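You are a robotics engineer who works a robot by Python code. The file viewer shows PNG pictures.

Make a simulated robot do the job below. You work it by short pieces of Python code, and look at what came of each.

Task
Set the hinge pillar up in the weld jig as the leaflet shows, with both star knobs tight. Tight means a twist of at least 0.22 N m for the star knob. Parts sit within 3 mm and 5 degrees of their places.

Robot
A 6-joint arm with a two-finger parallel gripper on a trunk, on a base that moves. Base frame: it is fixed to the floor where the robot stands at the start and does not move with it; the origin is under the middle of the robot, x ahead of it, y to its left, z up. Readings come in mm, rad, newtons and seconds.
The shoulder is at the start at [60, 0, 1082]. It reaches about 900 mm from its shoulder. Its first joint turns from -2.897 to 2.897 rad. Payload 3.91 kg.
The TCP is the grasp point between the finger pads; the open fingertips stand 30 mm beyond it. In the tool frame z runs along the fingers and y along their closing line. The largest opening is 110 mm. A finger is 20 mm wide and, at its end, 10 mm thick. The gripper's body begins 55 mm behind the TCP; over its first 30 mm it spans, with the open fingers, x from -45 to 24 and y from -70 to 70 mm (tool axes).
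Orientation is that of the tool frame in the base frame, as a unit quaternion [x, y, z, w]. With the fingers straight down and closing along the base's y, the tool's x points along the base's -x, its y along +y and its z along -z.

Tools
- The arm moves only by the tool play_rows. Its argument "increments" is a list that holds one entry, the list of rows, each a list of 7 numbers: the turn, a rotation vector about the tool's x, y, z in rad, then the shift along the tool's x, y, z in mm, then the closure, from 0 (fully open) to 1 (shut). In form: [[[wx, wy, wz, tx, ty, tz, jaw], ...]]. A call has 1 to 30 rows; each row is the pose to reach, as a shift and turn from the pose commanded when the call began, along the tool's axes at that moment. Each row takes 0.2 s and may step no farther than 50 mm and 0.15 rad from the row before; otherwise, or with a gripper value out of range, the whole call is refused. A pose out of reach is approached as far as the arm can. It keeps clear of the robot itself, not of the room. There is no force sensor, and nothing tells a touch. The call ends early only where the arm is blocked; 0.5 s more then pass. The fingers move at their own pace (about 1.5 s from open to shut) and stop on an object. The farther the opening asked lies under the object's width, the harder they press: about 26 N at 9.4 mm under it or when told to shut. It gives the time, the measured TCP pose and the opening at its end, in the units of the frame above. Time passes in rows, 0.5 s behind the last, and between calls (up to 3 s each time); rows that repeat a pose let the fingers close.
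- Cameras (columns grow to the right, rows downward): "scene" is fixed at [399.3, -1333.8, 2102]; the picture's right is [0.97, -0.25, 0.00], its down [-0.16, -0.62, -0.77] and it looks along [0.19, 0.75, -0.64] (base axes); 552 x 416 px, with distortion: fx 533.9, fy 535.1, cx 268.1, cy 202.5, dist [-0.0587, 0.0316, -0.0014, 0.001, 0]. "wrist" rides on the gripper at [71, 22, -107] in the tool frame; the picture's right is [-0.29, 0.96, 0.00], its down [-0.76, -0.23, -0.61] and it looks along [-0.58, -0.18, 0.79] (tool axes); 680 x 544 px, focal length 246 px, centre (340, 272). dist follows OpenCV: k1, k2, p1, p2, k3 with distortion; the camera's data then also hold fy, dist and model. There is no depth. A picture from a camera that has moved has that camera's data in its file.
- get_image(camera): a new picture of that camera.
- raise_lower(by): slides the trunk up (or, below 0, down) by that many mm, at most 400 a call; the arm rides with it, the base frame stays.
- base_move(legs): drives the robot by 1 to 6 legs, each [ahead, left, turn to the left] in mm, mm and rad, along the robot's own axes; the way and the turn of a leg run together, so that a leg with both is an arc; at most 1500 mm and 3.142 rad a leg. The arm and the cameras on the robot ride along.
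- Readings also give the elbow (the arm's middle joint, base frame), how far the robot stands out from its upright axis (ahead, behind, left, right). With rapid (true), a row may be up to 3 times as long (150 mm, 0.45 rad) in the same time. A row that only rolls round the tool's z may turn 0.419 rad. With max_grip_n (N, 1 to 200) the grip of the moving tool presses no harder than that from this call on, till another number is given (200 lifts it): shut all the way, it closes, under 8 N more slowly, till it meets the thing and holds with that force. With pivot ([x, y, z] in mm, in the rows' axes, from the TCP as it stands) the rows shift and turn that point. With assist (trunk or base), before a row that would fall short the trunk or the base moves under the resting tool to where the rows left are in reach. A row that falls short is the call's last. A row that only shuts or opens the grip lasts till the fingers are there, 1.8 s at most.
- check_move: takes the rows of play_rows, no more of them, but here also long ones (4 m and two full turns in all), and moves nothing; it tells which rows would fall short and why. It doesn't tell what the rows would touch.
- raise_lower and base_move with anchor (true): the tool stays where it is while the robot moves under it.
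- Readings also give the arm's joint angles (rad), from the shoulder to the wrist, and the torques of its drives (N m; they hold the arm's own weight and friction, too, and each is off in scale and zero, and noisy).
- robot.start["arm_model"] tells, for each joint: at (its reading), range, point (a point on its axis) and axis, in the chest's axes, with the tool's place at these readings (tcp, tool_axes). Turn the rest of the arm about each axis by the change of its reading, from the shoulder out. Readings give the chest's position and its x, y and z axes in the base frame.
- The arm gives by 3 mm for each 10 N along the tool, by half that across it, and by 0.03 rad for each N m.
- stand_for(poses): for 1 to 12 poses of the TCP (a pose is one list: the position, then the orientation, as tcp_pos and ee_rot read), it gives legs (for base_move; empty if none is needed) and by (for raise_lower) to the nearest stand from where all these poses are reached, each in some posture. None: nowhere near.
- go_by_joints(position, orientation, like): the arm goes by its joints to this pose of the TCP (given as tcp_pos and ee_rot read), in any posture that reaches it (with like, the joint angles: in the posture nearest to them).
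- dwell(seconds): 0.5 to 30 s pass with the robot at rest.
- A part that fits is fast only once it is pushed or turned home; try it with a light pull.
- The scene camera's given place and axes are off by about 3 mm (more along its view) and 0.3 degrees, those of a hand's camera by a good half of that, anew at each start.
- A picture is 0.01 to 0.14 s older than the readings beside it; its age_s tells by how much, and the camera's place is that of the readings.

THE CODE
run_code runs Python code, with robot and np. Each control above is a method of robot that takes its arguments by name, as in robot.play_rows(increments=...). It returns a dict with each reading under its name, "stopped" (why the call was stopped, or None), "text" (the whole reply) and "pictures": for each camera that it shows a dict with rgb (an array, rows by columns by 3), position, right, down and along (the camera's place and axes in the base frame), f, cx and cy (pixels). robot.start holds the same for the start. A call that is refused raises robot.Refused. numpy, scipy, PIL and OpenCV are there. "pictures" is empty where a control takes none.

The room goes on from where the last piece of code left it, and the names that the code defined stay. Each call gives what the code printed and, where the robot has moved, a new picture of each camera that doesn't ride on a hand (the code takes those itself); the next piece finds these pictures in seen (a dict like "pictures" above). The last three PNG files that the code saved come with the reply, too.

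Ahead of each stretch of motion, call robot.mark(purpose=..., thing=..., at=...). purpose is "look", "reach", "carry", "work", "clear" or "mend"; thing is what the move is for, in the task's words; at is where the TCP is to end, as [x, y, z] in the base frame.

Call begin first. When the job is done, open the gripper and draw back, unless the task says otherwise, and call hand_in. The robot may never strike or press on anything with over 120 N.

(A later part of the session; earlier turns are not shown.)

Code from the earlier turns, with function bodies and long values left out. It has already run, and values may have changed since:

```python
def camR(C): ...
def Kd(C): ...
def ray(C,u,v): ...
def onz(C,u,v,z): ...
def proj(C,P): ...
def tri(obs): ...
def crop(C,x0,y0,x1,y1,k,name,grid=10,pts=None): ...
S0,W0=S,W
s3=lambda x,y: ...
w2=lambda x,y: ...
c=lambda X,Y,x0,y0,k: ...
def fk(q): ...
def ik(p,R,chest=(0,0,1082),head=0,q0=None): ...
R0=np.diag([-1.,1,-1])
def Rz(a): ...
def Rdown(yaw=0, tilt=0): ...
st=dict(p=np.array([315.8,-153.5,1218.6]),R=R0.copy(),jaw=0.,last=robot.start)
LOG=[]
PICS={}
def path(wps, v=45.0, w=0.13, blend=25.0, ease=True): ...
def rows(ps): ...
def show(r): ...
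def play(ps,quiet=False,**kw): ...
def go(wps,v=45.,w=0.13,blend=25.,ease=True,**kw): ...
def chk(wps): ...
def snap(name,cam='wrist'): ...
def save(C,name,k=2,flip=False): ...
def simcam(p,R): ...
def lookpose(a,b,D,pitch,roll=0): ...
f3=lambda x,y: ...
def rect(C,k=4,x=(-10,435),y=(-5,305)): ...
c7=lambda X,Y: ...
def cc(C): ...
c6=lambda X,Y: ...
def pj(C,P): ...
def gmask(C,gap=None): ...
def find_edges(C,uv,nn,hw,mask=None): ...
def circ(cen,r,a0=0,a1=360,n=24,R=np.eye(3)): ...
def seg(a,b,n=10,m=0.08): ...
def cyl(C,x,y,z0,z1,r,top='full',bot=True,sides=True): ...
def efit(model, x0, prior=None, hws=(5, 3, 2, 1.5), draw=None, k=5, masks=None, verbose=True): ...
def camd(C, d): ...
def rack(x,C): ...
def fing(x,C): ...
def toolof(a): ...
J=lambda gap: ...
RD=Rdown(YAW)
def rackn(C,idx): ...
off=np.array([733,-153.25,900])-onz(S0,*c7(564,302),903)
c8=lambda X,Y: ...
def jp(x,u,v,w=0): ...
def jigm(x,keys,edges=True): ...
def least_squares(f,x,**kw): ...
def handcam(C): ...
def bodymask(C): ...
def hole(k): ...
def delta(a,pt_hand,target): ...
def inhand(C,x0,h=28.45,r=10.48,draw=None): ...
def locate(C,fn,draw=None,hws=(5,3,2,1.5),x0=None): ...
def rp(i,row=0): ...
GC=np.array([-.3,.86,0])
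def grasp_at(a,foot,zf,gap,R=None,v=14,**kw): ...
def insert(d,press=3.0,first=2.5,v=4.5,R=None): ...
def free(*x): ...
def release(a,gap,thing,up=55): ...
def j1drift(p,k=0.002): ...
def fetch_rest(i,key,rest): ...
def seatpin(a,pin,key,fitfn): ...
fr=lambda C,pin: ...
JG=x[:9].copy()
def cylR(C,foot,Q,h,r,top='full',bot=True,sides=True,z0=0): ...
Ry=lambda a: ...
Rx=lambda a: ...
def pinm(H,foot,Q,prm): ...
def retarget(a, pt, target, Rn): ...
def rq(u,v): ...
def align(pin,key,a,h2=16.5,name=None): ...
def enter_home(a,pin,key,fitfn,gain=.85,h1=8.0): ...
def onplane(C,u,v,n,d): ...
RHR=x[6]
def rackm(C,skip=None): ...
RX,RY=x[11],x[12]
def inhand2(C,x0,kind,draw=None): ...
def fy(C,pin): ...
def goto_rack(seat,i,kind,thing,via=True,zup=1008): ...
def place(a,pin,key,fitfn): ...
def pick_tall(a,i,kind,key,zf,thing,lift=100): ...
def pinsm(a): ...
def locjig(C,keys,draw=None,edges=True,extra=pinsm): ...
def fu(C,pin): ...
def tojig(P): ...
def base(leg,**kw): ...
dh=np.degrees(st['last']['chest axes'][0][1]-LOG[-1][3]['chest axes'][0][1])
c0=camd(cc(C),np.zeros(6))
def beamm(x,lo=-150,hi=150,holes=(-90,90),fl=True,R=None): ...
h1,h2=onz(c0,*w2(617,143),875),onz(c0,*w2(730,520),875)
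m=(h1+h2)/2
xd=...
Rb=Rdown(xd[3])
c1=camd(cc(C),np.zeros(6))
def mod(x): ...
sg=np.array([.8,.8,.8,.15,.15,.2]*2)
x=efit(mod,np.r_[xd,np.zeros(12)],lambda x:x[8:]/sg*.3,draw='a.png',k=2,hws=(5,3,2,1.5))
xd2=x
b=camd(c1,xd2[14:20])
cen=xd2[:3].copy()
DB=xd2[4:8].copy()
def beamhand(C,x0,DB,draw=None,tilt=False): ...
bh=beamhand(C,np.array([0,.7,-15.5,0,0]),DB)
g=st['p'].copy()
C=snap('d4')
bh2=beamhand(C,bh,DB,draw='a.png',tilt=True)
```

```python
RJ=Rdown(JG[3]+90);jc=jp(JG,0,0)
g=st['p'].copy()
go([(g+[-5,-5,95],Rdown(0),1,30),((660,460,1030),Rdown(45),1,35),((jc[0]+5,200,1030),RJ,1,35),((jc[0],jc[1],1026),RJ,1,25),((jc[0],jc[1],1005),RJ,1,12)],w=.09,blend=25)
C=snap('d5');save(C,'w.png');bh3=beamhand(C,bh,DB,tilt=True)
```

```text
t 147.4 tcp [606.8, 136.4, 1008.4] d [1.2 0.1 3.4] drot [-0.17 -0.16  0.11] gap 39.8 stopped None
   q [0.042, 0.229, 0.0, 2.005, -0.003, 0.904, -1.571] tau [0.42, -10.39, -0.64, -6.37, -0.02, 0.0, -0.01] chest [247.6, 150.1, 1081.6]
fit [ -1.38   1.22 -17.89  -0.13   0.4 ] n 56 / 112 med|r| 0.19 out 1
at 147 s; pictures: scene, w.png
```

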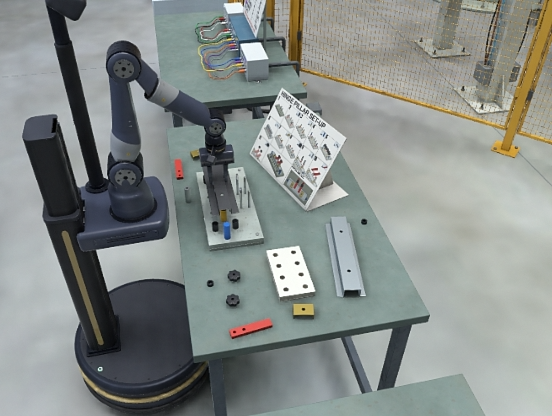

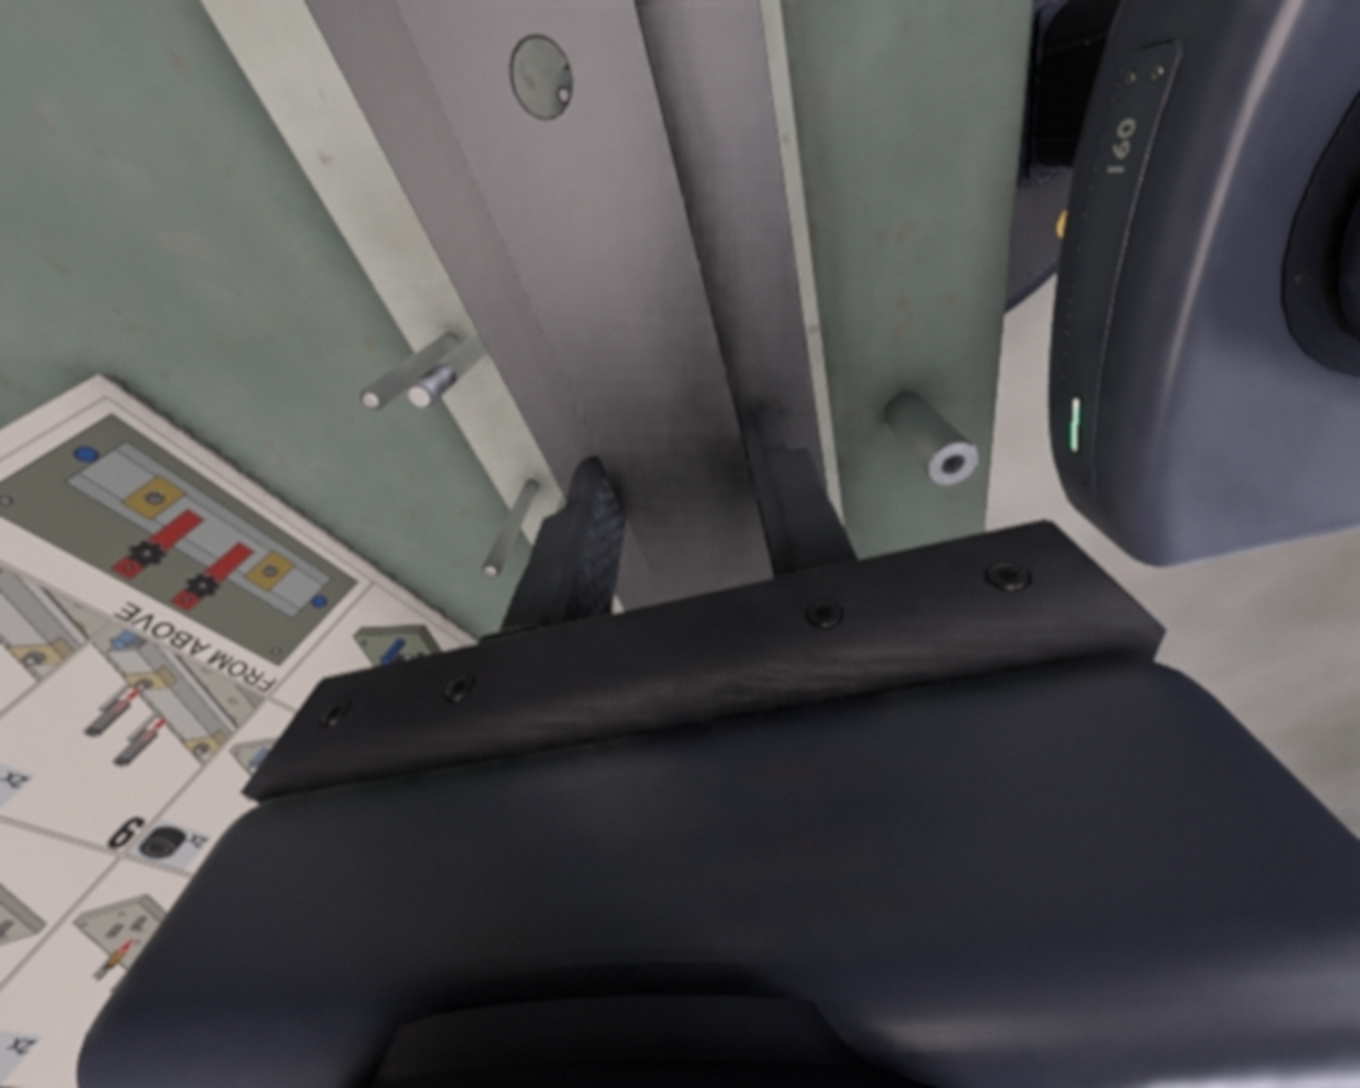

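```python
def studm(a,SP,which=('s-','s+','g-','g+'),top=True,bot=True,zlo=3):
    us,vs,rs,hs,ug,vg,rg,hg,v0=SP;L=[]
    for k in which:
        s=1 if k[1]=='+' else -1
        u,v,r,h=(us,vs,rs,hs) if k[0]=='s' else (ug,vg,rg,hg)
        P=jp(JG,u,v0+s*v)
        L+=cyl(a,P[0],P[1],P[2]+zlo,P[2]+h-(22 if k[0]=='s' else 4),r,top=None,bot=False)
        if bot:L+=cyl(a,P[0],P[1],P[2],P[2]+h,r,top=None,sides=False)
        if top:L+=cyl(a,P[0],P[1],P[2],P[2]+h-.5,r,top='far',bot=False,sides=False)
    return L
C=PICS['d5'];c0=camd(cc(C),[0,0,2,0,0,0])
vs_=[(PICS['j1']['true'],('s-','s+','g-','g+')),(PICS['j_m-2']['true'],('s-','s+','g+')),(PICS['j_r-']['true'],('s-','s+','g-','g+')),(PICS['j_m-1']['true'],('s-','s+'))]
def edgesm(lo=-120,hi=100): return [seg(jp(JG,JG[6],lo),jp(JG,JG[6],hi),24,0),seg(jp(JG,118,lo),jp(JG,118,hi),24,0)]
for n,uv,uvw in [('s-',(421,394),(71.5,-40,90)),('g-',(371,399),(99,-40,73)),('g+',(491,570),(99,40,73)),('tip',(564,95),(0,-90,84))]:
    print(n,w2(*uv),pj(c0,jp(JG,*uvw)))
def mod(x):
    a=camd(c0,x[9:15])
    return [(t,studm(t,x[:9],w)) for t,w in vs_]+[(a,studm(a,x[:9],('g-','g+'))+studm(a,x[:9],('s-',),bot=False,zlo=25)+edgesm())]
x=efit(mod,[71.5,40,4,90,99,40,4,73,0,0,0,0,0,0,0],lambda x:x[9:]/np.array([3,3,2,.3,.3,.3])*.3,draw='a.png',k=3,hws=(4,3,2,1.5))
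```

```text
s- (210.25, 196.75) [[208.95 200.38]]
g- (185.25, 199.25) [[184.94 202.36]]
g+ (245.25, 284.75) [[244.88 286.67]]
tip (281.75, 47.25) [[282.71  51.67]]
fit [70.03 40.08  3.73 91.68 98.02 40.09  3.7  72.32  0.07  0.38  1.3   0.44 -0.03 -0.15  0.2 ] n 363 / 674 med|r| 0.14 out 7
at 147 s; pictures: none, as the robot has not moved
```

```python
SP=x[:9].copy()
def locS(C,x0=None,draw=None,tip=None,extra=None):
    c0=cc(C);x0=np.zeros(6) if x0 is None else np.array(x0,float)
    def mod(x):
        a=camd(c0,x);return [(a,studm(a,SP,('g-','g+'))+studm(a,SP,('s-',),bot=False,zlo=40)+edgesm()+(extra(a) if extra else []))]
    x=efit(mod,x0,lambda x:(x-x0)/np.array([3,3,1.5,.2,.2,.3])*.3,draw=draw,k=3,hws=(4,3,2,1.5))
    a=camd(c0,x);C['true']=a;C['x']=x;p,R=toolof(a);print('  tool true-cmd',p-C['cmd'][0]);return a
a=locS(C,[.4,1.3,2.4,0,-.15,.2],draw='a.png')
def beamoff(a,bh):
    p,R=toolof(a);Q=Rz(bh[3])@Ry(bh[4])
    return [tojig(p+R@R0.T@(bh[:3]+Q@[u,0,0])) for u in(-90,90)]
print(beamoff(a,bh3),beamoff(a,bh2),beamoff(a,bh))
print('tip',tojig(onz(a,*w2(564,95),JG[2]+84)))
crop(C,245,5,305,70,14,'b.png',pts=pj(a,jp(JG,0,-90,84)))
print([onz(a,*w2(*uv),z) for uv in[(1052,400),(1075,160),(1160,565)] for z in (880,915)])
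```

```text
fit [ 0.4   1.38  2.47 -0.05 -0.15  0.2 ] n 109 / 154 med|r| 0.13 out 4
  tool true-cmd [0.43 1.38 2.48]
[array([ -0.69, -89.99, 112.88]), array([ -0.91,  90.01, 111.5 ])] [array([ -0.37, -89.84, 112.54]), array([ -0.6 ,  90.15, 110.38])] [array([ -0.34, -89.86, 112.39]), array([ -0.75,  90.14, 112.07])]
tip [  0.66 -90.22  84.  ]
[array([440.06, 212.94, 880.  ]), array([461.05, 191.27, 915.  ]), array([441.13, 114.55, 880.  ]), array([461.96, 107.57, 915.  ]), array([366.9 , 349.66, 880.  ]), array([398.81, 307.58, 915.  ])]
at 147 s; pictures: a.png, b.png
```

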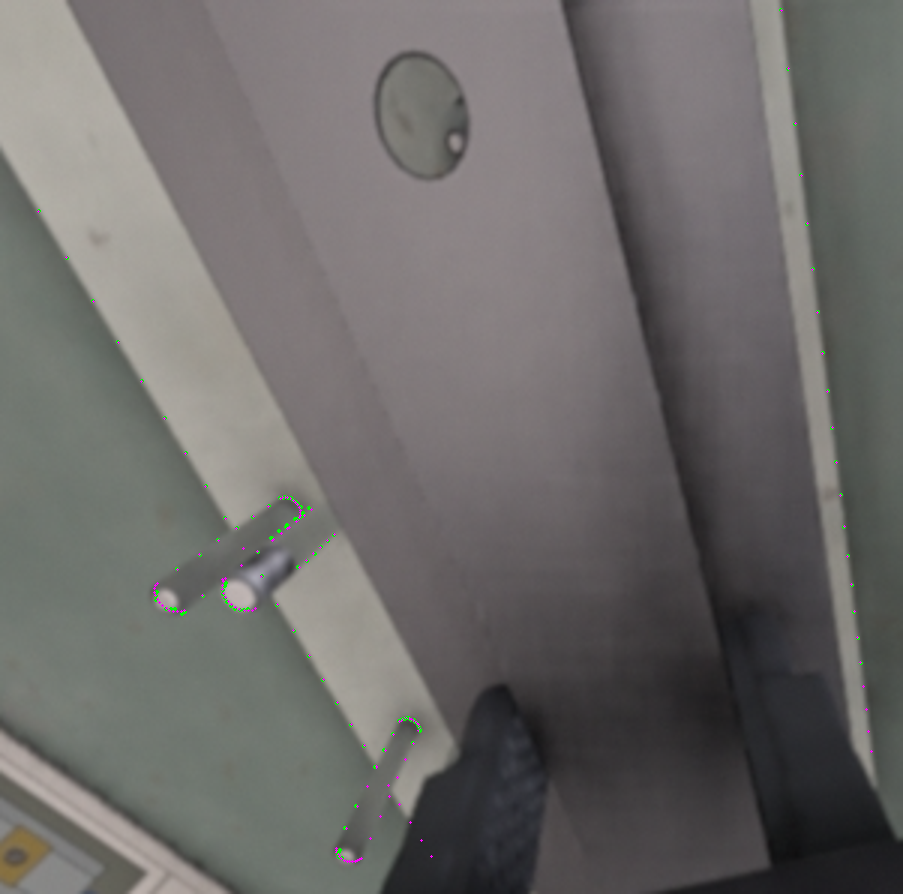

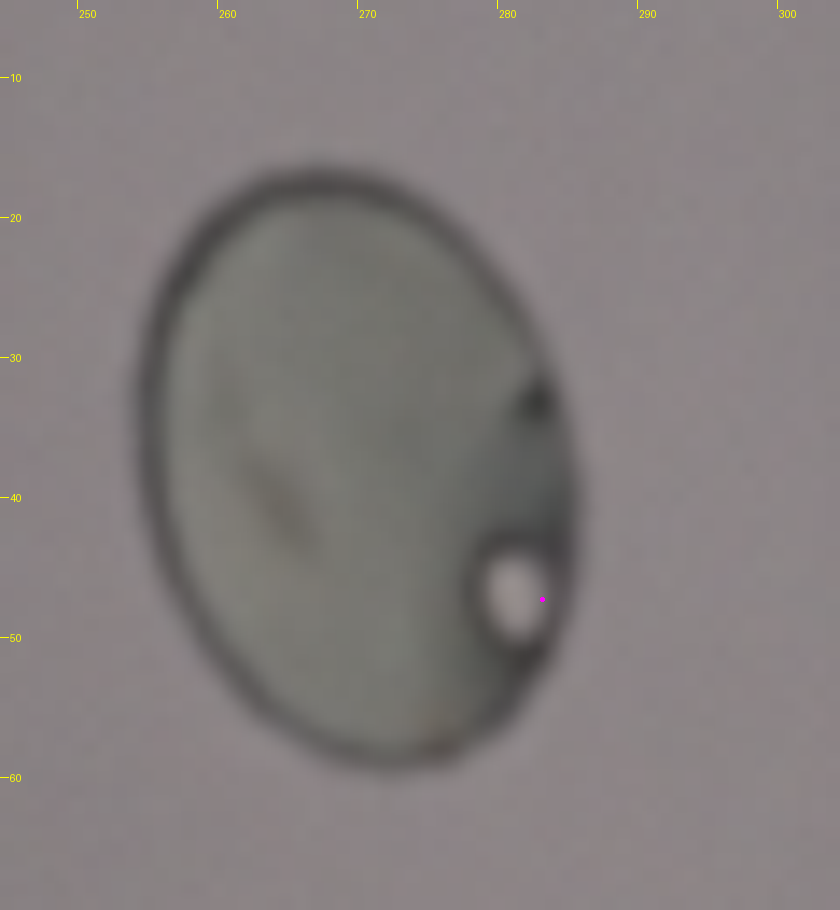

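```python
p0=st['p'].copy();sh=Rz(JG[3])@[.9,0,0]
go([(p0+sh+[0,0,-18],RJ,1,10),(p0+sh+[0,0,-35],RJ,1,6)])
C=snap('d6');a=locS(C,PICS['d5']['x']);bh4=beamhand(C,bh,DB,tilt=True);print(beamoff(a,bh4));save(C,'w.png')
```

```text
t 148.9 tcp [608.2, 136.1, 972.9] d [ 1.7  -0.16  2.9 ] drot [-0.17 -0.16  0.11] gap 39.8 stopped None
   q [0.038, 0.316, 0.0, 2.044, -0.005, 0.778, -1.566] tau [-0.2, -12.15, -0.59, -5.33, 0.05, -0.01, 0.03] chest [247.7, 150.0, 1081.6]
fit [-0.1   2.44  2.8  -0.22 -0.27  0.24] n 100 / 154 med|r| 0.16 out 2
  tool true-cmd [0.12 2.12 2.65]
fit [ -0.87   1.26 -17.84  -0.05   0.48] n 56 / 112 med|r| 0.23 out 5
[array([  0.05, -88.81,  78.49]), array([-0.54, 91.18, 76.32])]
at 149 s; pictures: scene, w.png
```

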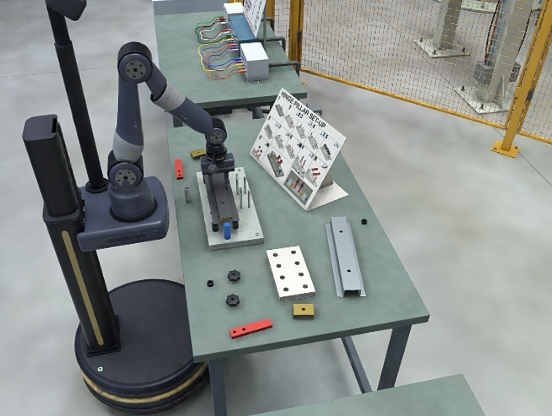

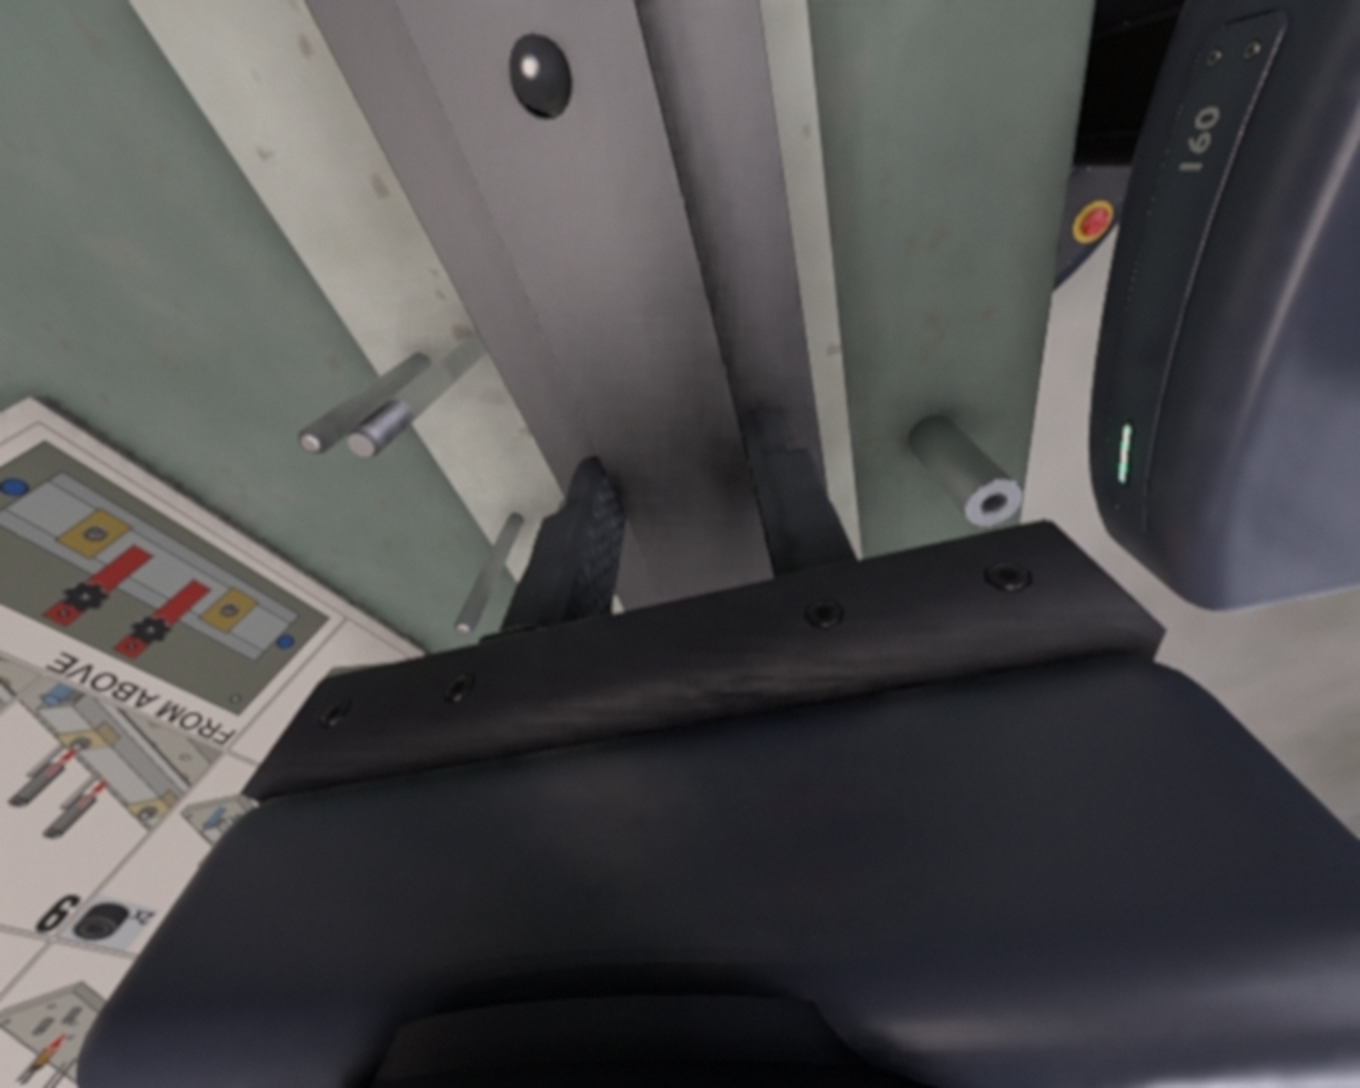

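```python
p0=st['p'].copy();sh=Rz(JG[3])@[.2,-.6,0]
go([(p0+sh+[0,0,-6],RJ,1,6),(p0+sh+[0,0,-28.5],RJ,1,6)])
C=snap('d7');a=locS(C,PICS['d6']['x']+[0,0,1,0,0,0]);bh4=beamhand(C,bh,DB,tilt=True);print(beamoff(a,bh4));save(C,'w.png')
crop(snap('sd7','scene'),180,140,280,260,8,'a.png')
```

```text
t 150.3 tcp [608.0, 133.9, 948.6] d [ 1.33 -1.75  7.1 ] drot [-0.08 -0.08  0.27] gap 39.8 stopped None
   q [0.044, 0.386, 0.0, 2.061, -0.003, 0.693, -1.573] tau [-0.29, -8.77, -0.66, -3.79, 0.12, -0.59, 0.04] chest [247.1, 149.9, 1081.9]
fit [-0.43  1.78  6.28 -0.17 -0.35  0.26] n 91 / 154 med|r| 0.12 out 2
  tool true-cmd [-0.08  1.58  6.23]
fit [ -0.87   1.31 -17.65  -0.04   0.27] n 53 / 112 med|r| 0.22 out 3
[array([  0.1 , -89.94,  53.33]), array([-0.59, 90.05, 52.  ])]
at 150 s; pictures: scene, w.png, a.png
```

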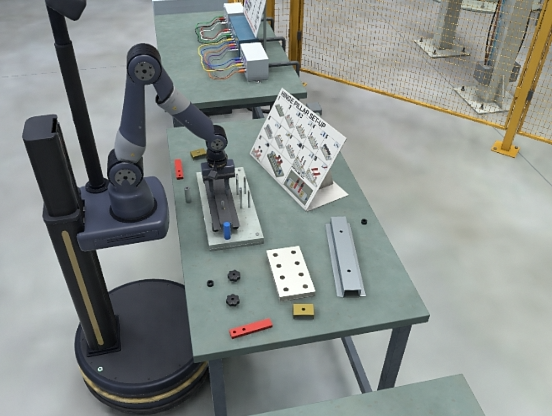

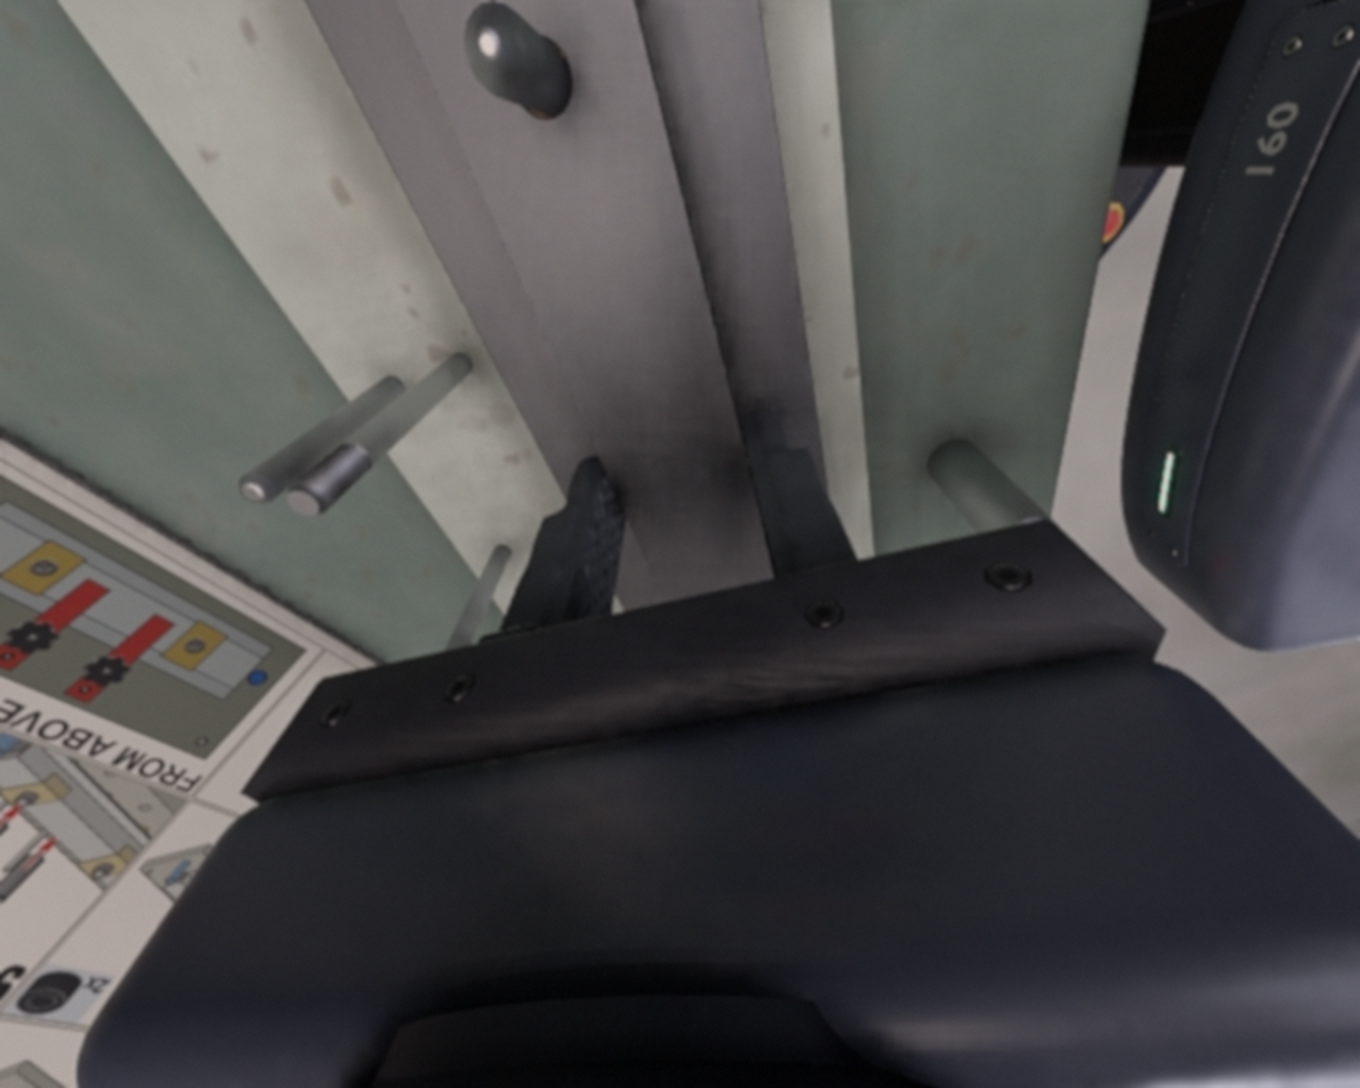

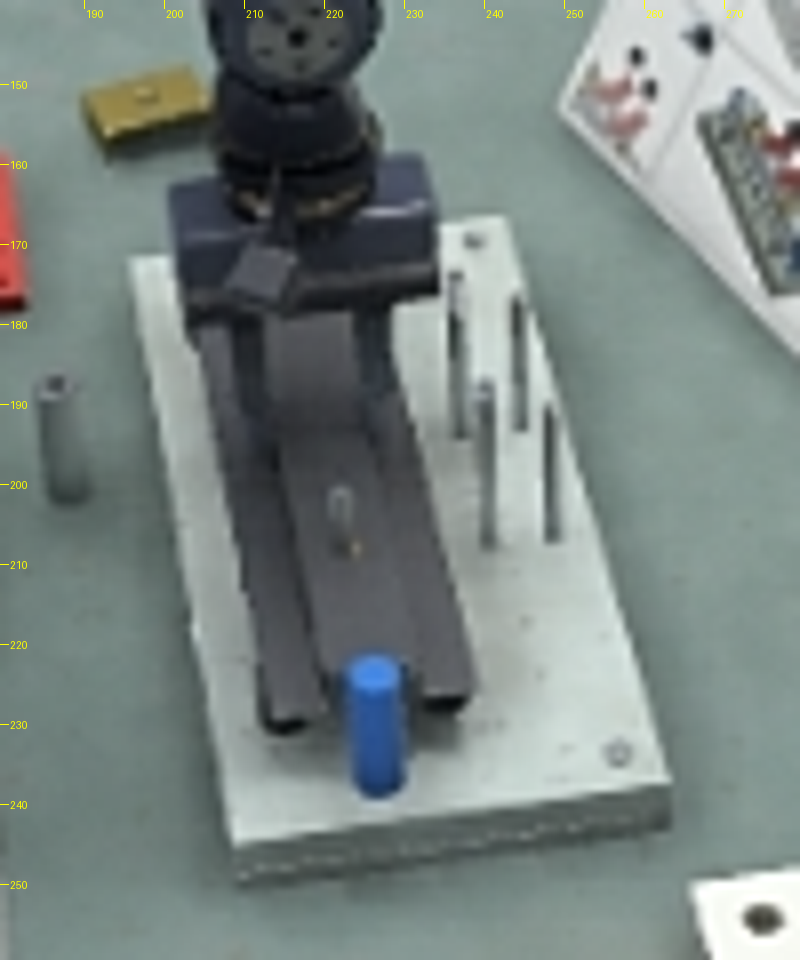

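```python
t5,t7=PICS['d5']['true'],PICS['d7']['true']
for n,u,v in [('led',(1075,424),(1167,482)),('screw',(1131,77),(1293,45)),('front',(1052,400),(1123,470)),('160',(1122,145),(1272,140))]:
    print(n,tri([(t5,*w2(*u)),(t7,*w2(*v))]))
print('edge',[onz(t7,*w2(*uv),851) for uv in[(1150,0),(1052,510)]])
for z in (876,879):
    h1=onz(S0,340.5,230.7,z+3)+off;h2=onz(S0,348.3,270.3,z+3)+off;print(h1,h2,np.linalg.norm(h1-h2),np.degrees(np.arctan2(*(h1-h2)[1::-1])))
t22=PICS['r22']['true'];print([onz(t22,*w2(*uv),z) for uv,z in[((1184,527),853),((630,571),853),((1212,588),877)]])
sc=snap('sx','scene');crop(sc,60,150,200,290,7,'a.png')
```

```text
led (array([420.  , 238.35, 868.2 ]), [0.37, 0.46])
screw (array([413.66,  97.88, 861.82]), [0.46, 0.67])
front (array([440.23, 218.08, 874.75]), [4.72, 5.96])
160 (array([417.75, 117.88, 868.5 ]), [0.1, 0.14])
edge [array([445.29,  75.34, 851.  ]), array([454.25, 253.45, 851.  ])]
[ 974.87 -105.68  876.  ] [ 935.21 -283.72  876.  ] 182.40695139862302 77.44203020403417
[ 973.48 -108.69  879.  ] [ 933.92 -286.3   879.  ] 181.9595099806379 77.4420302040342
[array([946.67, -29.86, 853.  ]), array([ 879.49, -317.94,  853.  ]), array([969.7 , -28.96, 877.  ])]
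at 150 s; pictures: a.png
```

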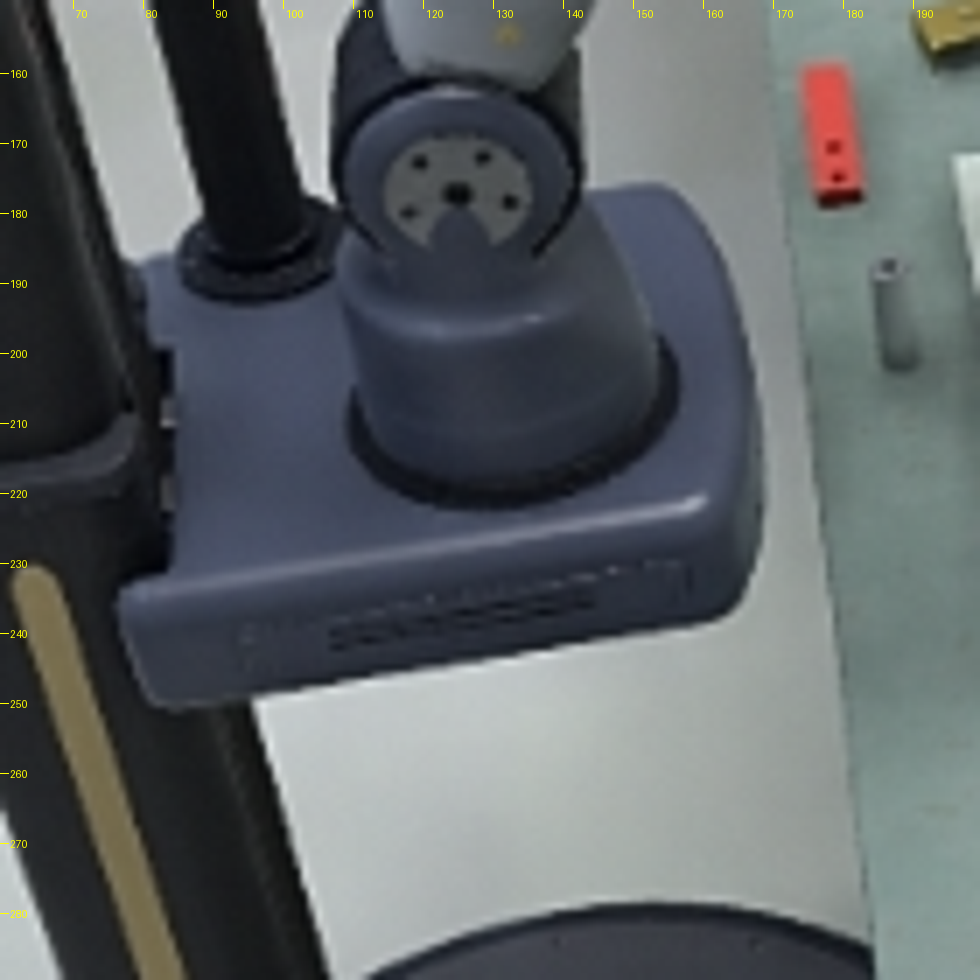

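```python
def base(leg,**kw):
    r0=st['last'];r=robot.base_move(legs=[leg],**kw)
    dh=r['chest axes'][0][1]-r0['chest axes'][0][1];Q=Rz(np.degrees(dh))
    b0=np.array(r0['chest position']);b1=np.array(r['chest position'])
    p1=Q@(st['p']-b0)+b1;p2=st['p']+np.array(r['tcp_pos'])-r0['tcp_pos'];print('by chest',p1,'by tcp',p2,'dh',np.degrees(dh))
    st['p']=np.r_[((p1+p2)/2)[:2],st['p'][2]];st['R']=Q@st['R'];st['last']=r;show(r);return r
st['p']=st['p']+[0,1.5,2.3]
seat=st['p']+[0,0,3.3]
robot.mark(purpose='clear',thing='dark inner channel',at=(seat+[0,0,80]).tolist())
play([(seat,RJ,1.),(seat,RJ,J(54))],quiet=True)
go([(seat+[0,0,75],RJ,J(58),25)])
robot.mark(purpose='reach',thing='light outer channel',at=[954,-197,892])
base([-4,-210,0])
RL=Rdown(77.4)
go([((930,-190,1020),RL,J(64)),((954,-197,975),RL,J(64),22)],blend=30)
C=snap('l1');save(C,'w.png')
```

```text
t 152.6 tcp [607.8, 133.9, 1022.7] d [ 1.13 -3.25  0.6 ] drot [-0.17 -0.16  0.27] gap 58.1 stopped None
   q [0.044, 0.199, 0.0, 1.981, -0.005, 0.956, -1.573] tau [-0.15, -7.8, -0.65, -5.23, -0.08, -0.02, 0.07] chest [247.3, 150.1, 1081.6]
by chest [ 600.73  -77.97 1022.3 ] by tcp [ 600.97  -75.75 1021.3 ] dh -0.17761691649055528
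t 154.4 tcp [602.1, -79.0, 1021.9] d [ 1.25 -2.14 -0.2 ] drot [-0.09 -0.24  0.13] gap 58.1 stopped None
   q [0.044, 0.199, 0.0, 1.981, -0.003, 0.956, -1.573] tau [-0.21, -8.32, -0.63, -4.96, -0.13, -0.06, 0.08] chest [241.4, -63.9, 1081.8]
t 157.7 tcp [957.7, -200.3, 978.6] d [ 3.7 -3.3  3.6] drot [-0.36 -0.29  0.42] gap 64.2 stopped None
   q [0.194, 1.232, 0.0, 0.387, -0.005, 1.515, -1.559] tau [0.18, -26.15, -0.66, -6.54, -0.03, -0.05, 0.02] chest [243.1, -64.7, 1082.4]
at 158 s; pictures: scene, w.png
```

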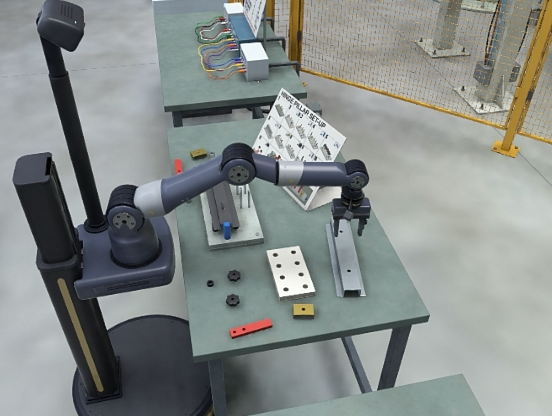

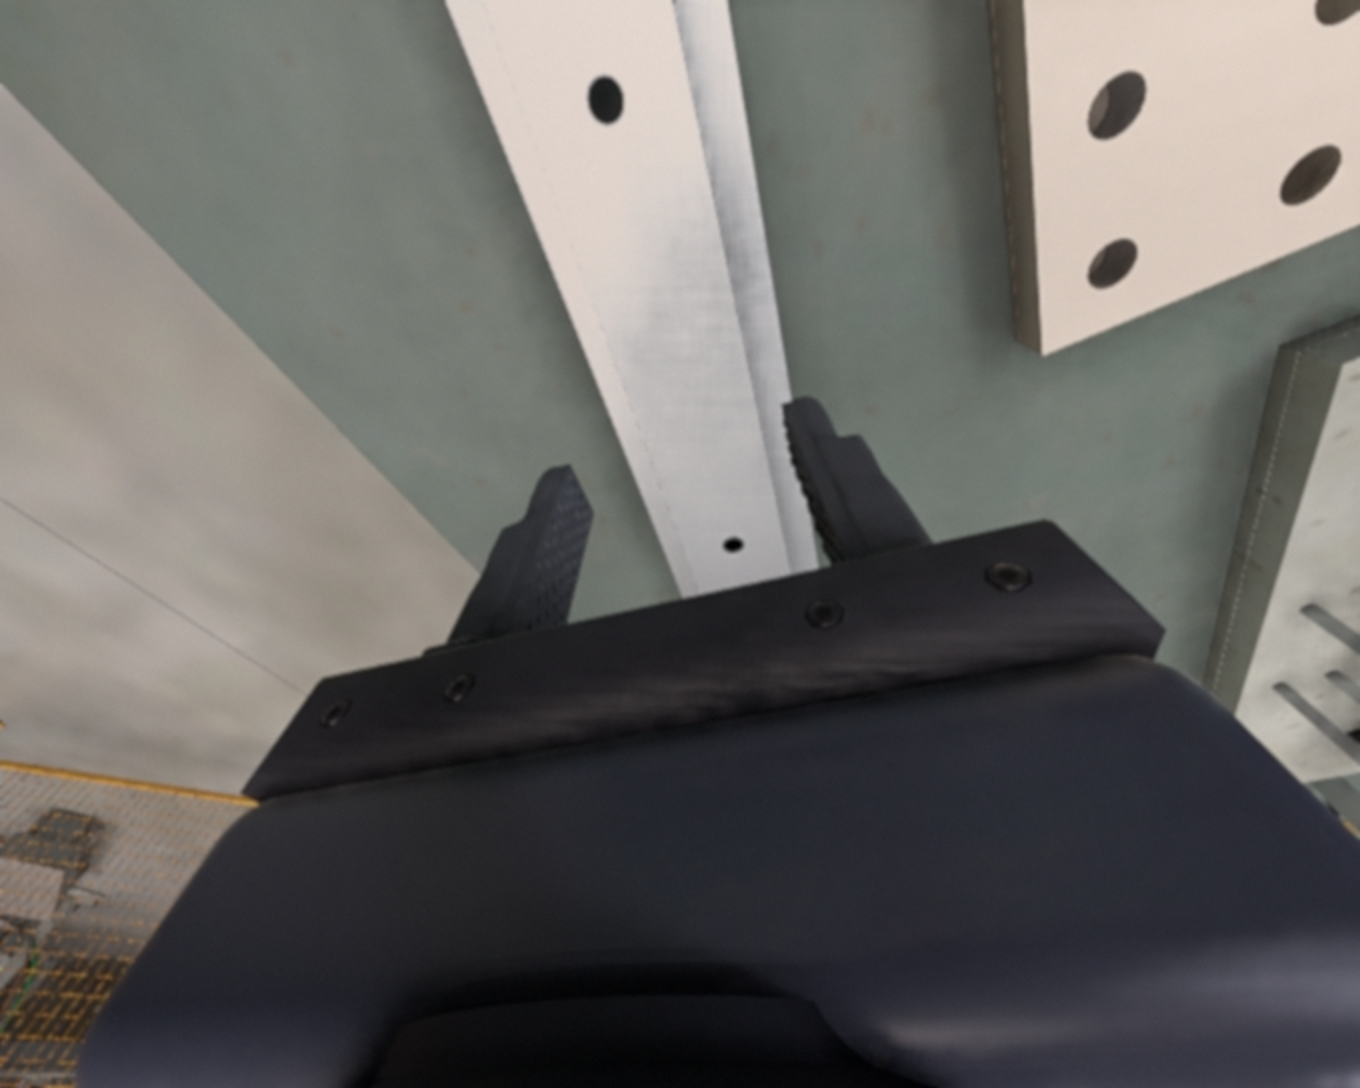

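```python
C=PICS['l1'];c0=cc(C)
def rackm2(a):
    cs=[rq(u,v) for u,v in[(-RX,RY),(-RX,-150-RY),(60+RX,-150-RY),(60+RX,RY)]]
    return [circ(rp(i,r),RHR) for r,i in[(1,0),(1,1),(0,0),(0,1)]]+[seg(cs[0],cs[3],14),seg(cs[3],(cs[2]+cs[3])/2,14)]
x0=np.array([3.5,-1.5,3,-.3,-.3,.4])
a=locate(C,rackm2,x0=x0,hws=(7,4,2,1.5))
for z in (874,877,880):
    h1,h2=onz(a,*w2(605,100),z),onz(a,*w2(733,544),z);print(z,h1,h2,np.linalg.norm(h1-h2))
for uv in[(480,0),(675,0),(445,0),(728,0)]: print(onz(a,*w2(*uv),877),onz(a,*w2(*uv),855))
h1,h2=onz(a,*w2(605,100),877),onz(a,*w2(733,544),877);m=(h1+h2)/2
xl=efit(lambda x:[(a,beamm(x,-110,110))],[m[0],m[1],877,np.degrees(np.arctan2(*(h2-h1)[1::-1])),25,42,23,5.5],lambda x:(x[2]-x[6]-853.5)*1,draw='a.png',k=3,hws=(5,3,2,1.5))
```

```text
fit [ 2.72  1.64  3.72 -0.35 -0.42  0.29] n 107 / 124 med|r| 0.13 out 0
  tool true-cmd [3.18 1.17 3.6 ]
874 [ 934.04 -288.07  874.  ] [ 975.36 -106.59  874.  ] 186.11824262865372
877 [ 933.84 -287.67  877.  ] [ 974.57 -108.76  877.  ] 183.48103387115393
880 [ 933.64 -287.27  880.  ] [ 973.78 -110.93  880.  ] 180.8438251136541
[ 953.2  -323.28  877.  ] [ 956.73 -329.97  855.  ]
[ 903.89 -295.57  877.  ] [ 902.21 -299.34  855.  ]
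[ 962.08 -328.27  877.  ] [ 966.54 -335.48  855.  ]
[ 890.53 -288.07  877.  ] [ 887.44 -291.04  855.  ]
fit [ 953.57 -199.11  882.56   77.08   25.68   43.74   28.94    5.33] n 89 / 128 med|r| 0.07 out 2
at 158 s; pictures: a.png
```

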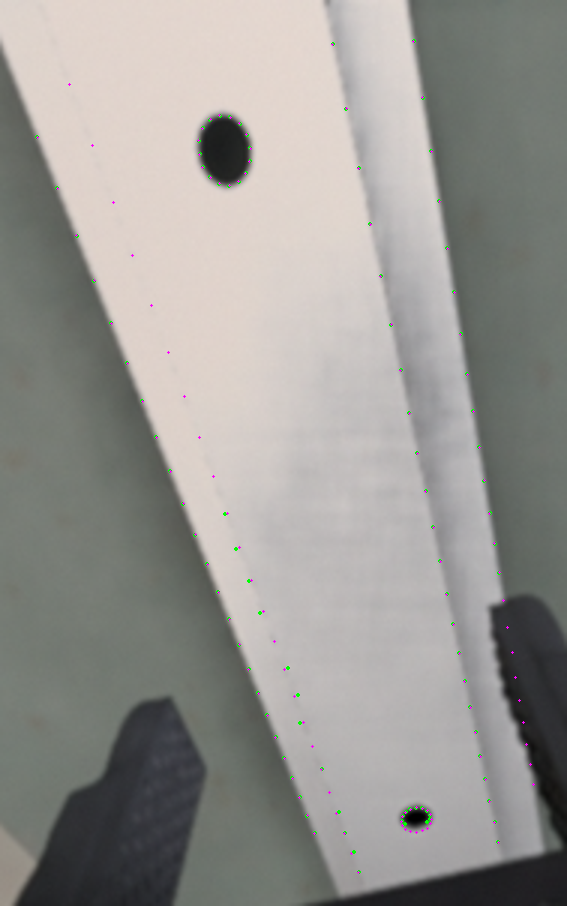

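```python
LB=xl[4:8].copy();cen=xl[:3].copy();cen[2]=881.8
RL=Rdown(xl[3]-.3)
d=delta(a,GC+[0,0,-10],cen);g=st['p']+d
play(path([(g+[0,0,55],RL,J(65),22),(g,RL,J(65),16)])+[(g,RL,1.)])
C=snap('l2');bl=beamhand(C,np.array([0,.7,-10,0,0]),LB,draw='a.png',tilt=True)
```

```text
t 160.3 tcp [953.0, -202.8, 889.8] d [ 1.78 -2.68  1.59] drot [-0.48  0.06  0.31] gap 51.9 stopped None
   q [0.201, 1.314, 0.0, 0.489, -0.005, 1.335, -1.553] tau [-0.04, -25.97, -0.68, -6.94, -0.03, 0.27, 0.01] chest [243.1, -64.8, 1082.4]
fit [ 0.08  1.01 -8.69  0.11 -0.36] n 54 / 112 med|r| 0.11 out 2
at 160 s; pictures: scene, a.png
```

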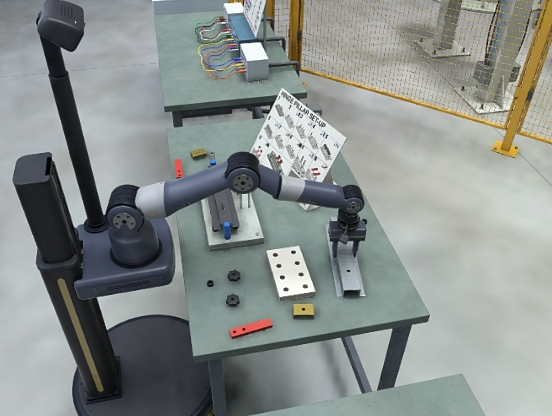

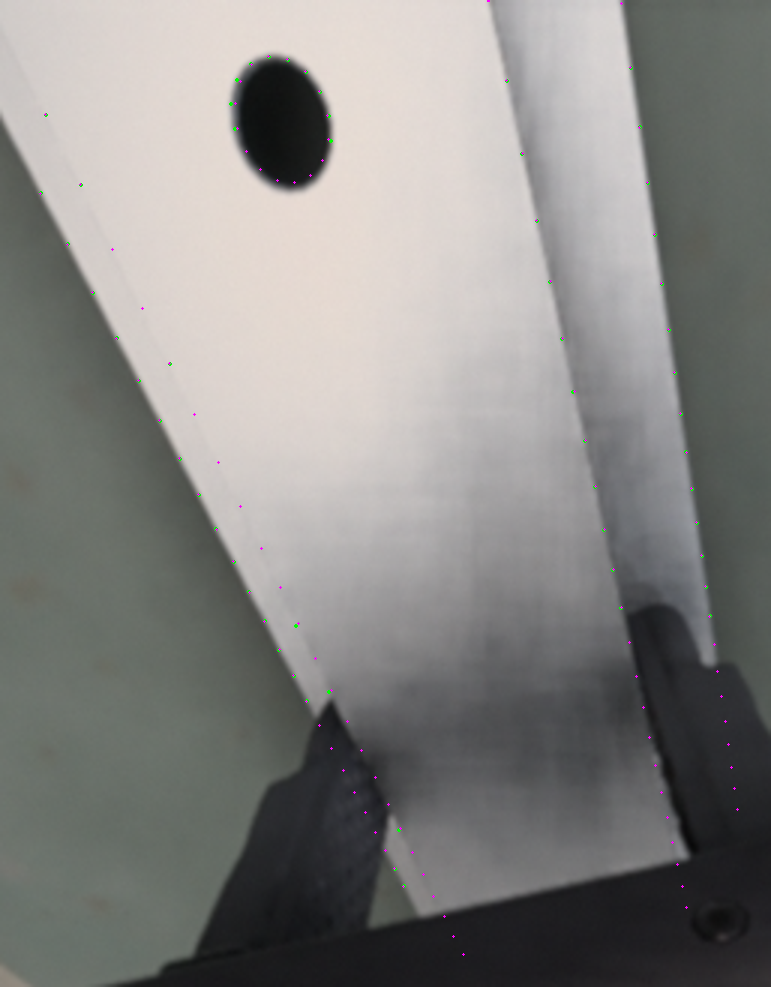

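```python
g=st['p'].copy()
robot.mark(purpose='carry',thing='light outer channel',at=[606,136,948])
RJ=Rdown(JG[3]+90-.35)
go([(g+[0,0,45],RL,1,14),(g+[-60,0,110],RL,1,30),((660,-130,1028),Rdown(84),1,35),((jc[0]-1,jc[1]-25,1028),RJ,1,35),((jc[0]-.5,jc[1]-1,1015),RJ,1,20),((jc[0]-.5,jc[1]-1,987),RJ,1,12)],w=.09,blend=30)
C=snap('l3');save(C,'w.png')
LB[3]=5.55
bl2=beamhand(C,bl,LB,tilt=True)
a=locS(C,[1,1,1,-.2,-.2,.2],draw='a.png');print(beamoff(a,bl2))
```

```text
t 166.2 tcp [606.7, 133.0, 986.6] d [ 1.6 -2.3 -0.4] drot [-0.16  0.    0.3 ] gap 51.9 stopped None
   q [-0.581, 0.419, 0.0, 1.831, -0.002, 0.892, -0.948] tau [0.18, -14.95, -0.61, -6.45, -0.02, -0.04, 0.02] chest [241.1, -63.4, 1081.5]
fit [ 0.36  1.03 -9.75  0.14  0.29] n 56 / 112 med|r| 0.19 out 2
fit [ 1.15  0.26 -0.77 -0.05  0.07  0.29] n 88 / 154 med|r| 0.15 out 8
  tool true-cmd [ 0.67  0.29 -0.87]
[array([ -0.71, -90.36,  99.52]), array([-0.98, 89.64, 98.44])]
at 166 s; pictures: scene, w.png, a.png
```

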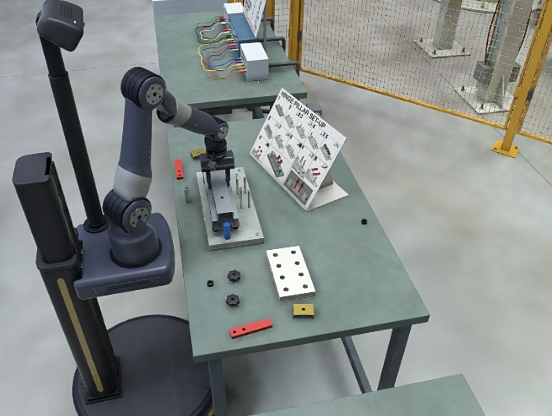

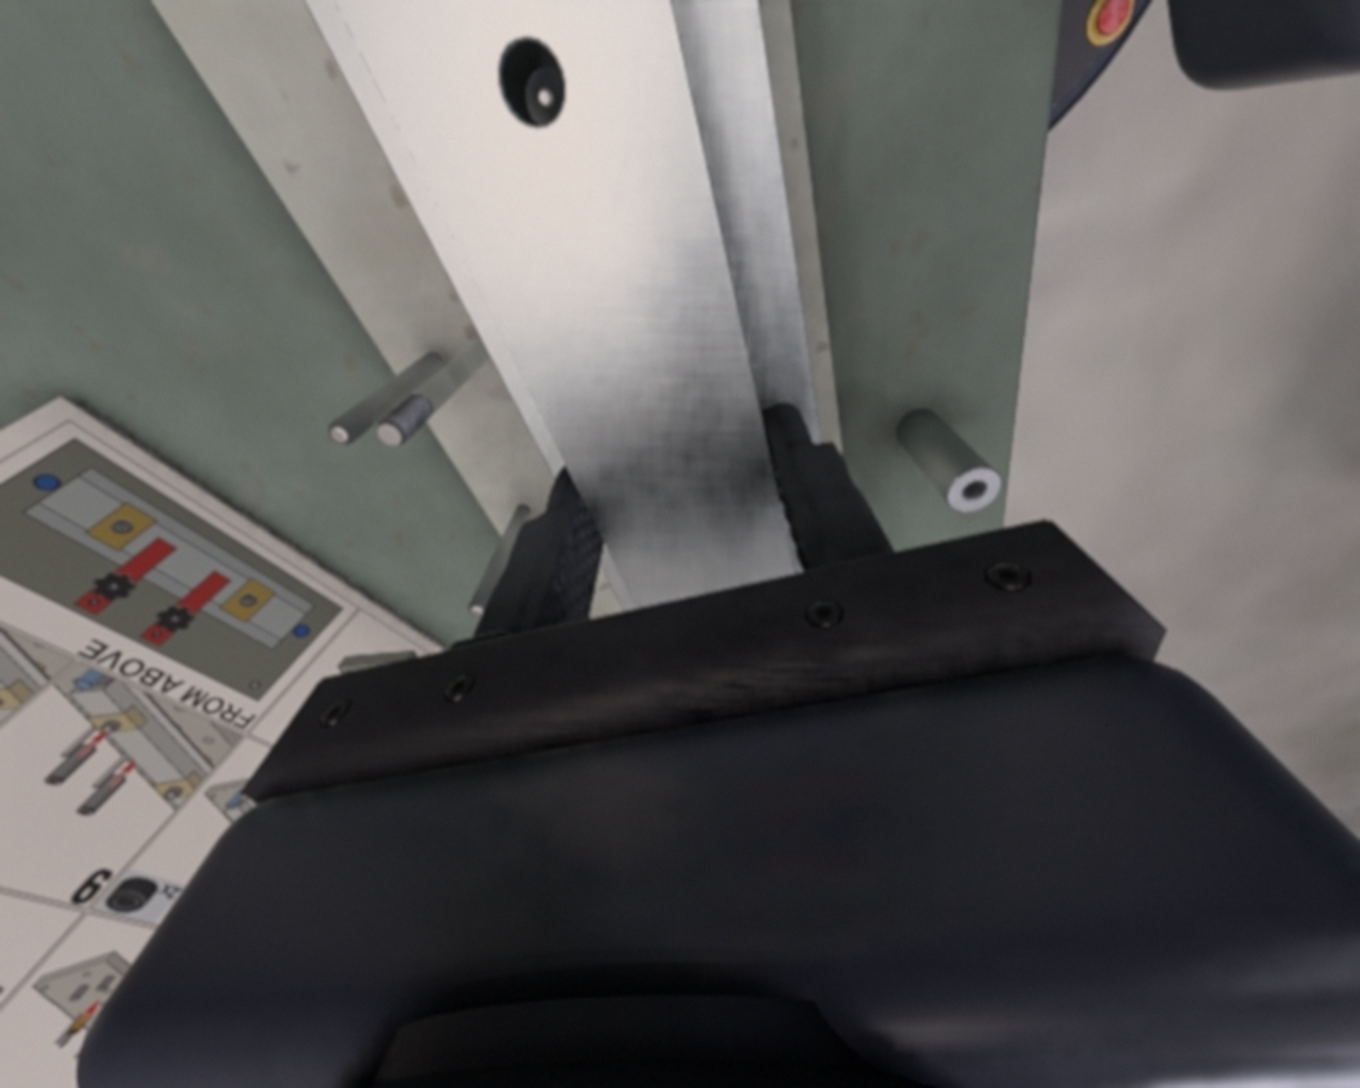

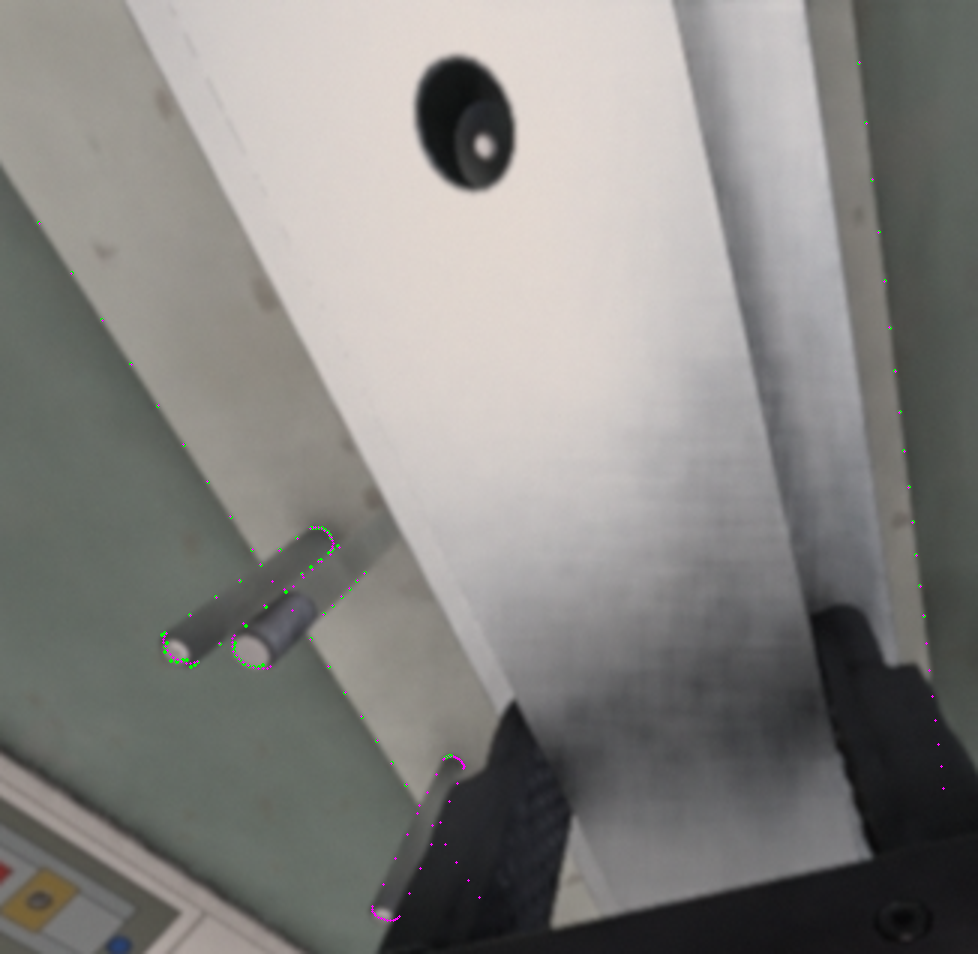

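```python
print('tip',tojig(onz(a,*w2(544.5,97),JG[2]+84)))
p0=st['p'].copy();sh=Rz(JG[3])@[.9,.1,0]
go([(p0+sh+[0,0,-7],RJ,1,6),(p0+sh+[0,0,-23],RJ,1,6)])
C=snap('l4');a=locS(C,PICS['l3']['x']);bl3=beamhand(C,bl2,LB,tilt=True);print(beamoff(a,bl3));crop(C,100,0,460,300,4,'a.png')
```

```text
tip [  0.74 -90.31  84.  ]
t 167.7 tcp [607.3, 131.1, 962.5] d [ 1.3  -4.26 -1.5 ] drot [-0.24  0.09  0.3 ] gap 51.9 stopped None
   q [-0.578, 0.469, 0.0, 1.852, -0.002, 0.822, -0.951] tau [0.31, -15.14, -0.64, -6.06, -0.09, -0.01, 0.07] chest [241.1, -63.4, 1081.5]
fit [ 0.75 -1.03 -0.5  -0.05  0.07  0.38] n 77 / 154 med|r| 0.14 out 2
  tool true-cmd [ 0.16 -0.95 -0.59]
fit [ 0.31  0.98 -9.47  0.06 -0.05] n 50 / 112 med|r| 0.14 out 3
[array([ -0.2 , -91.56,  76.54]), array([-0.47, 88.44, 76.53])]
at 168 s; pictures: scene, a.png
```

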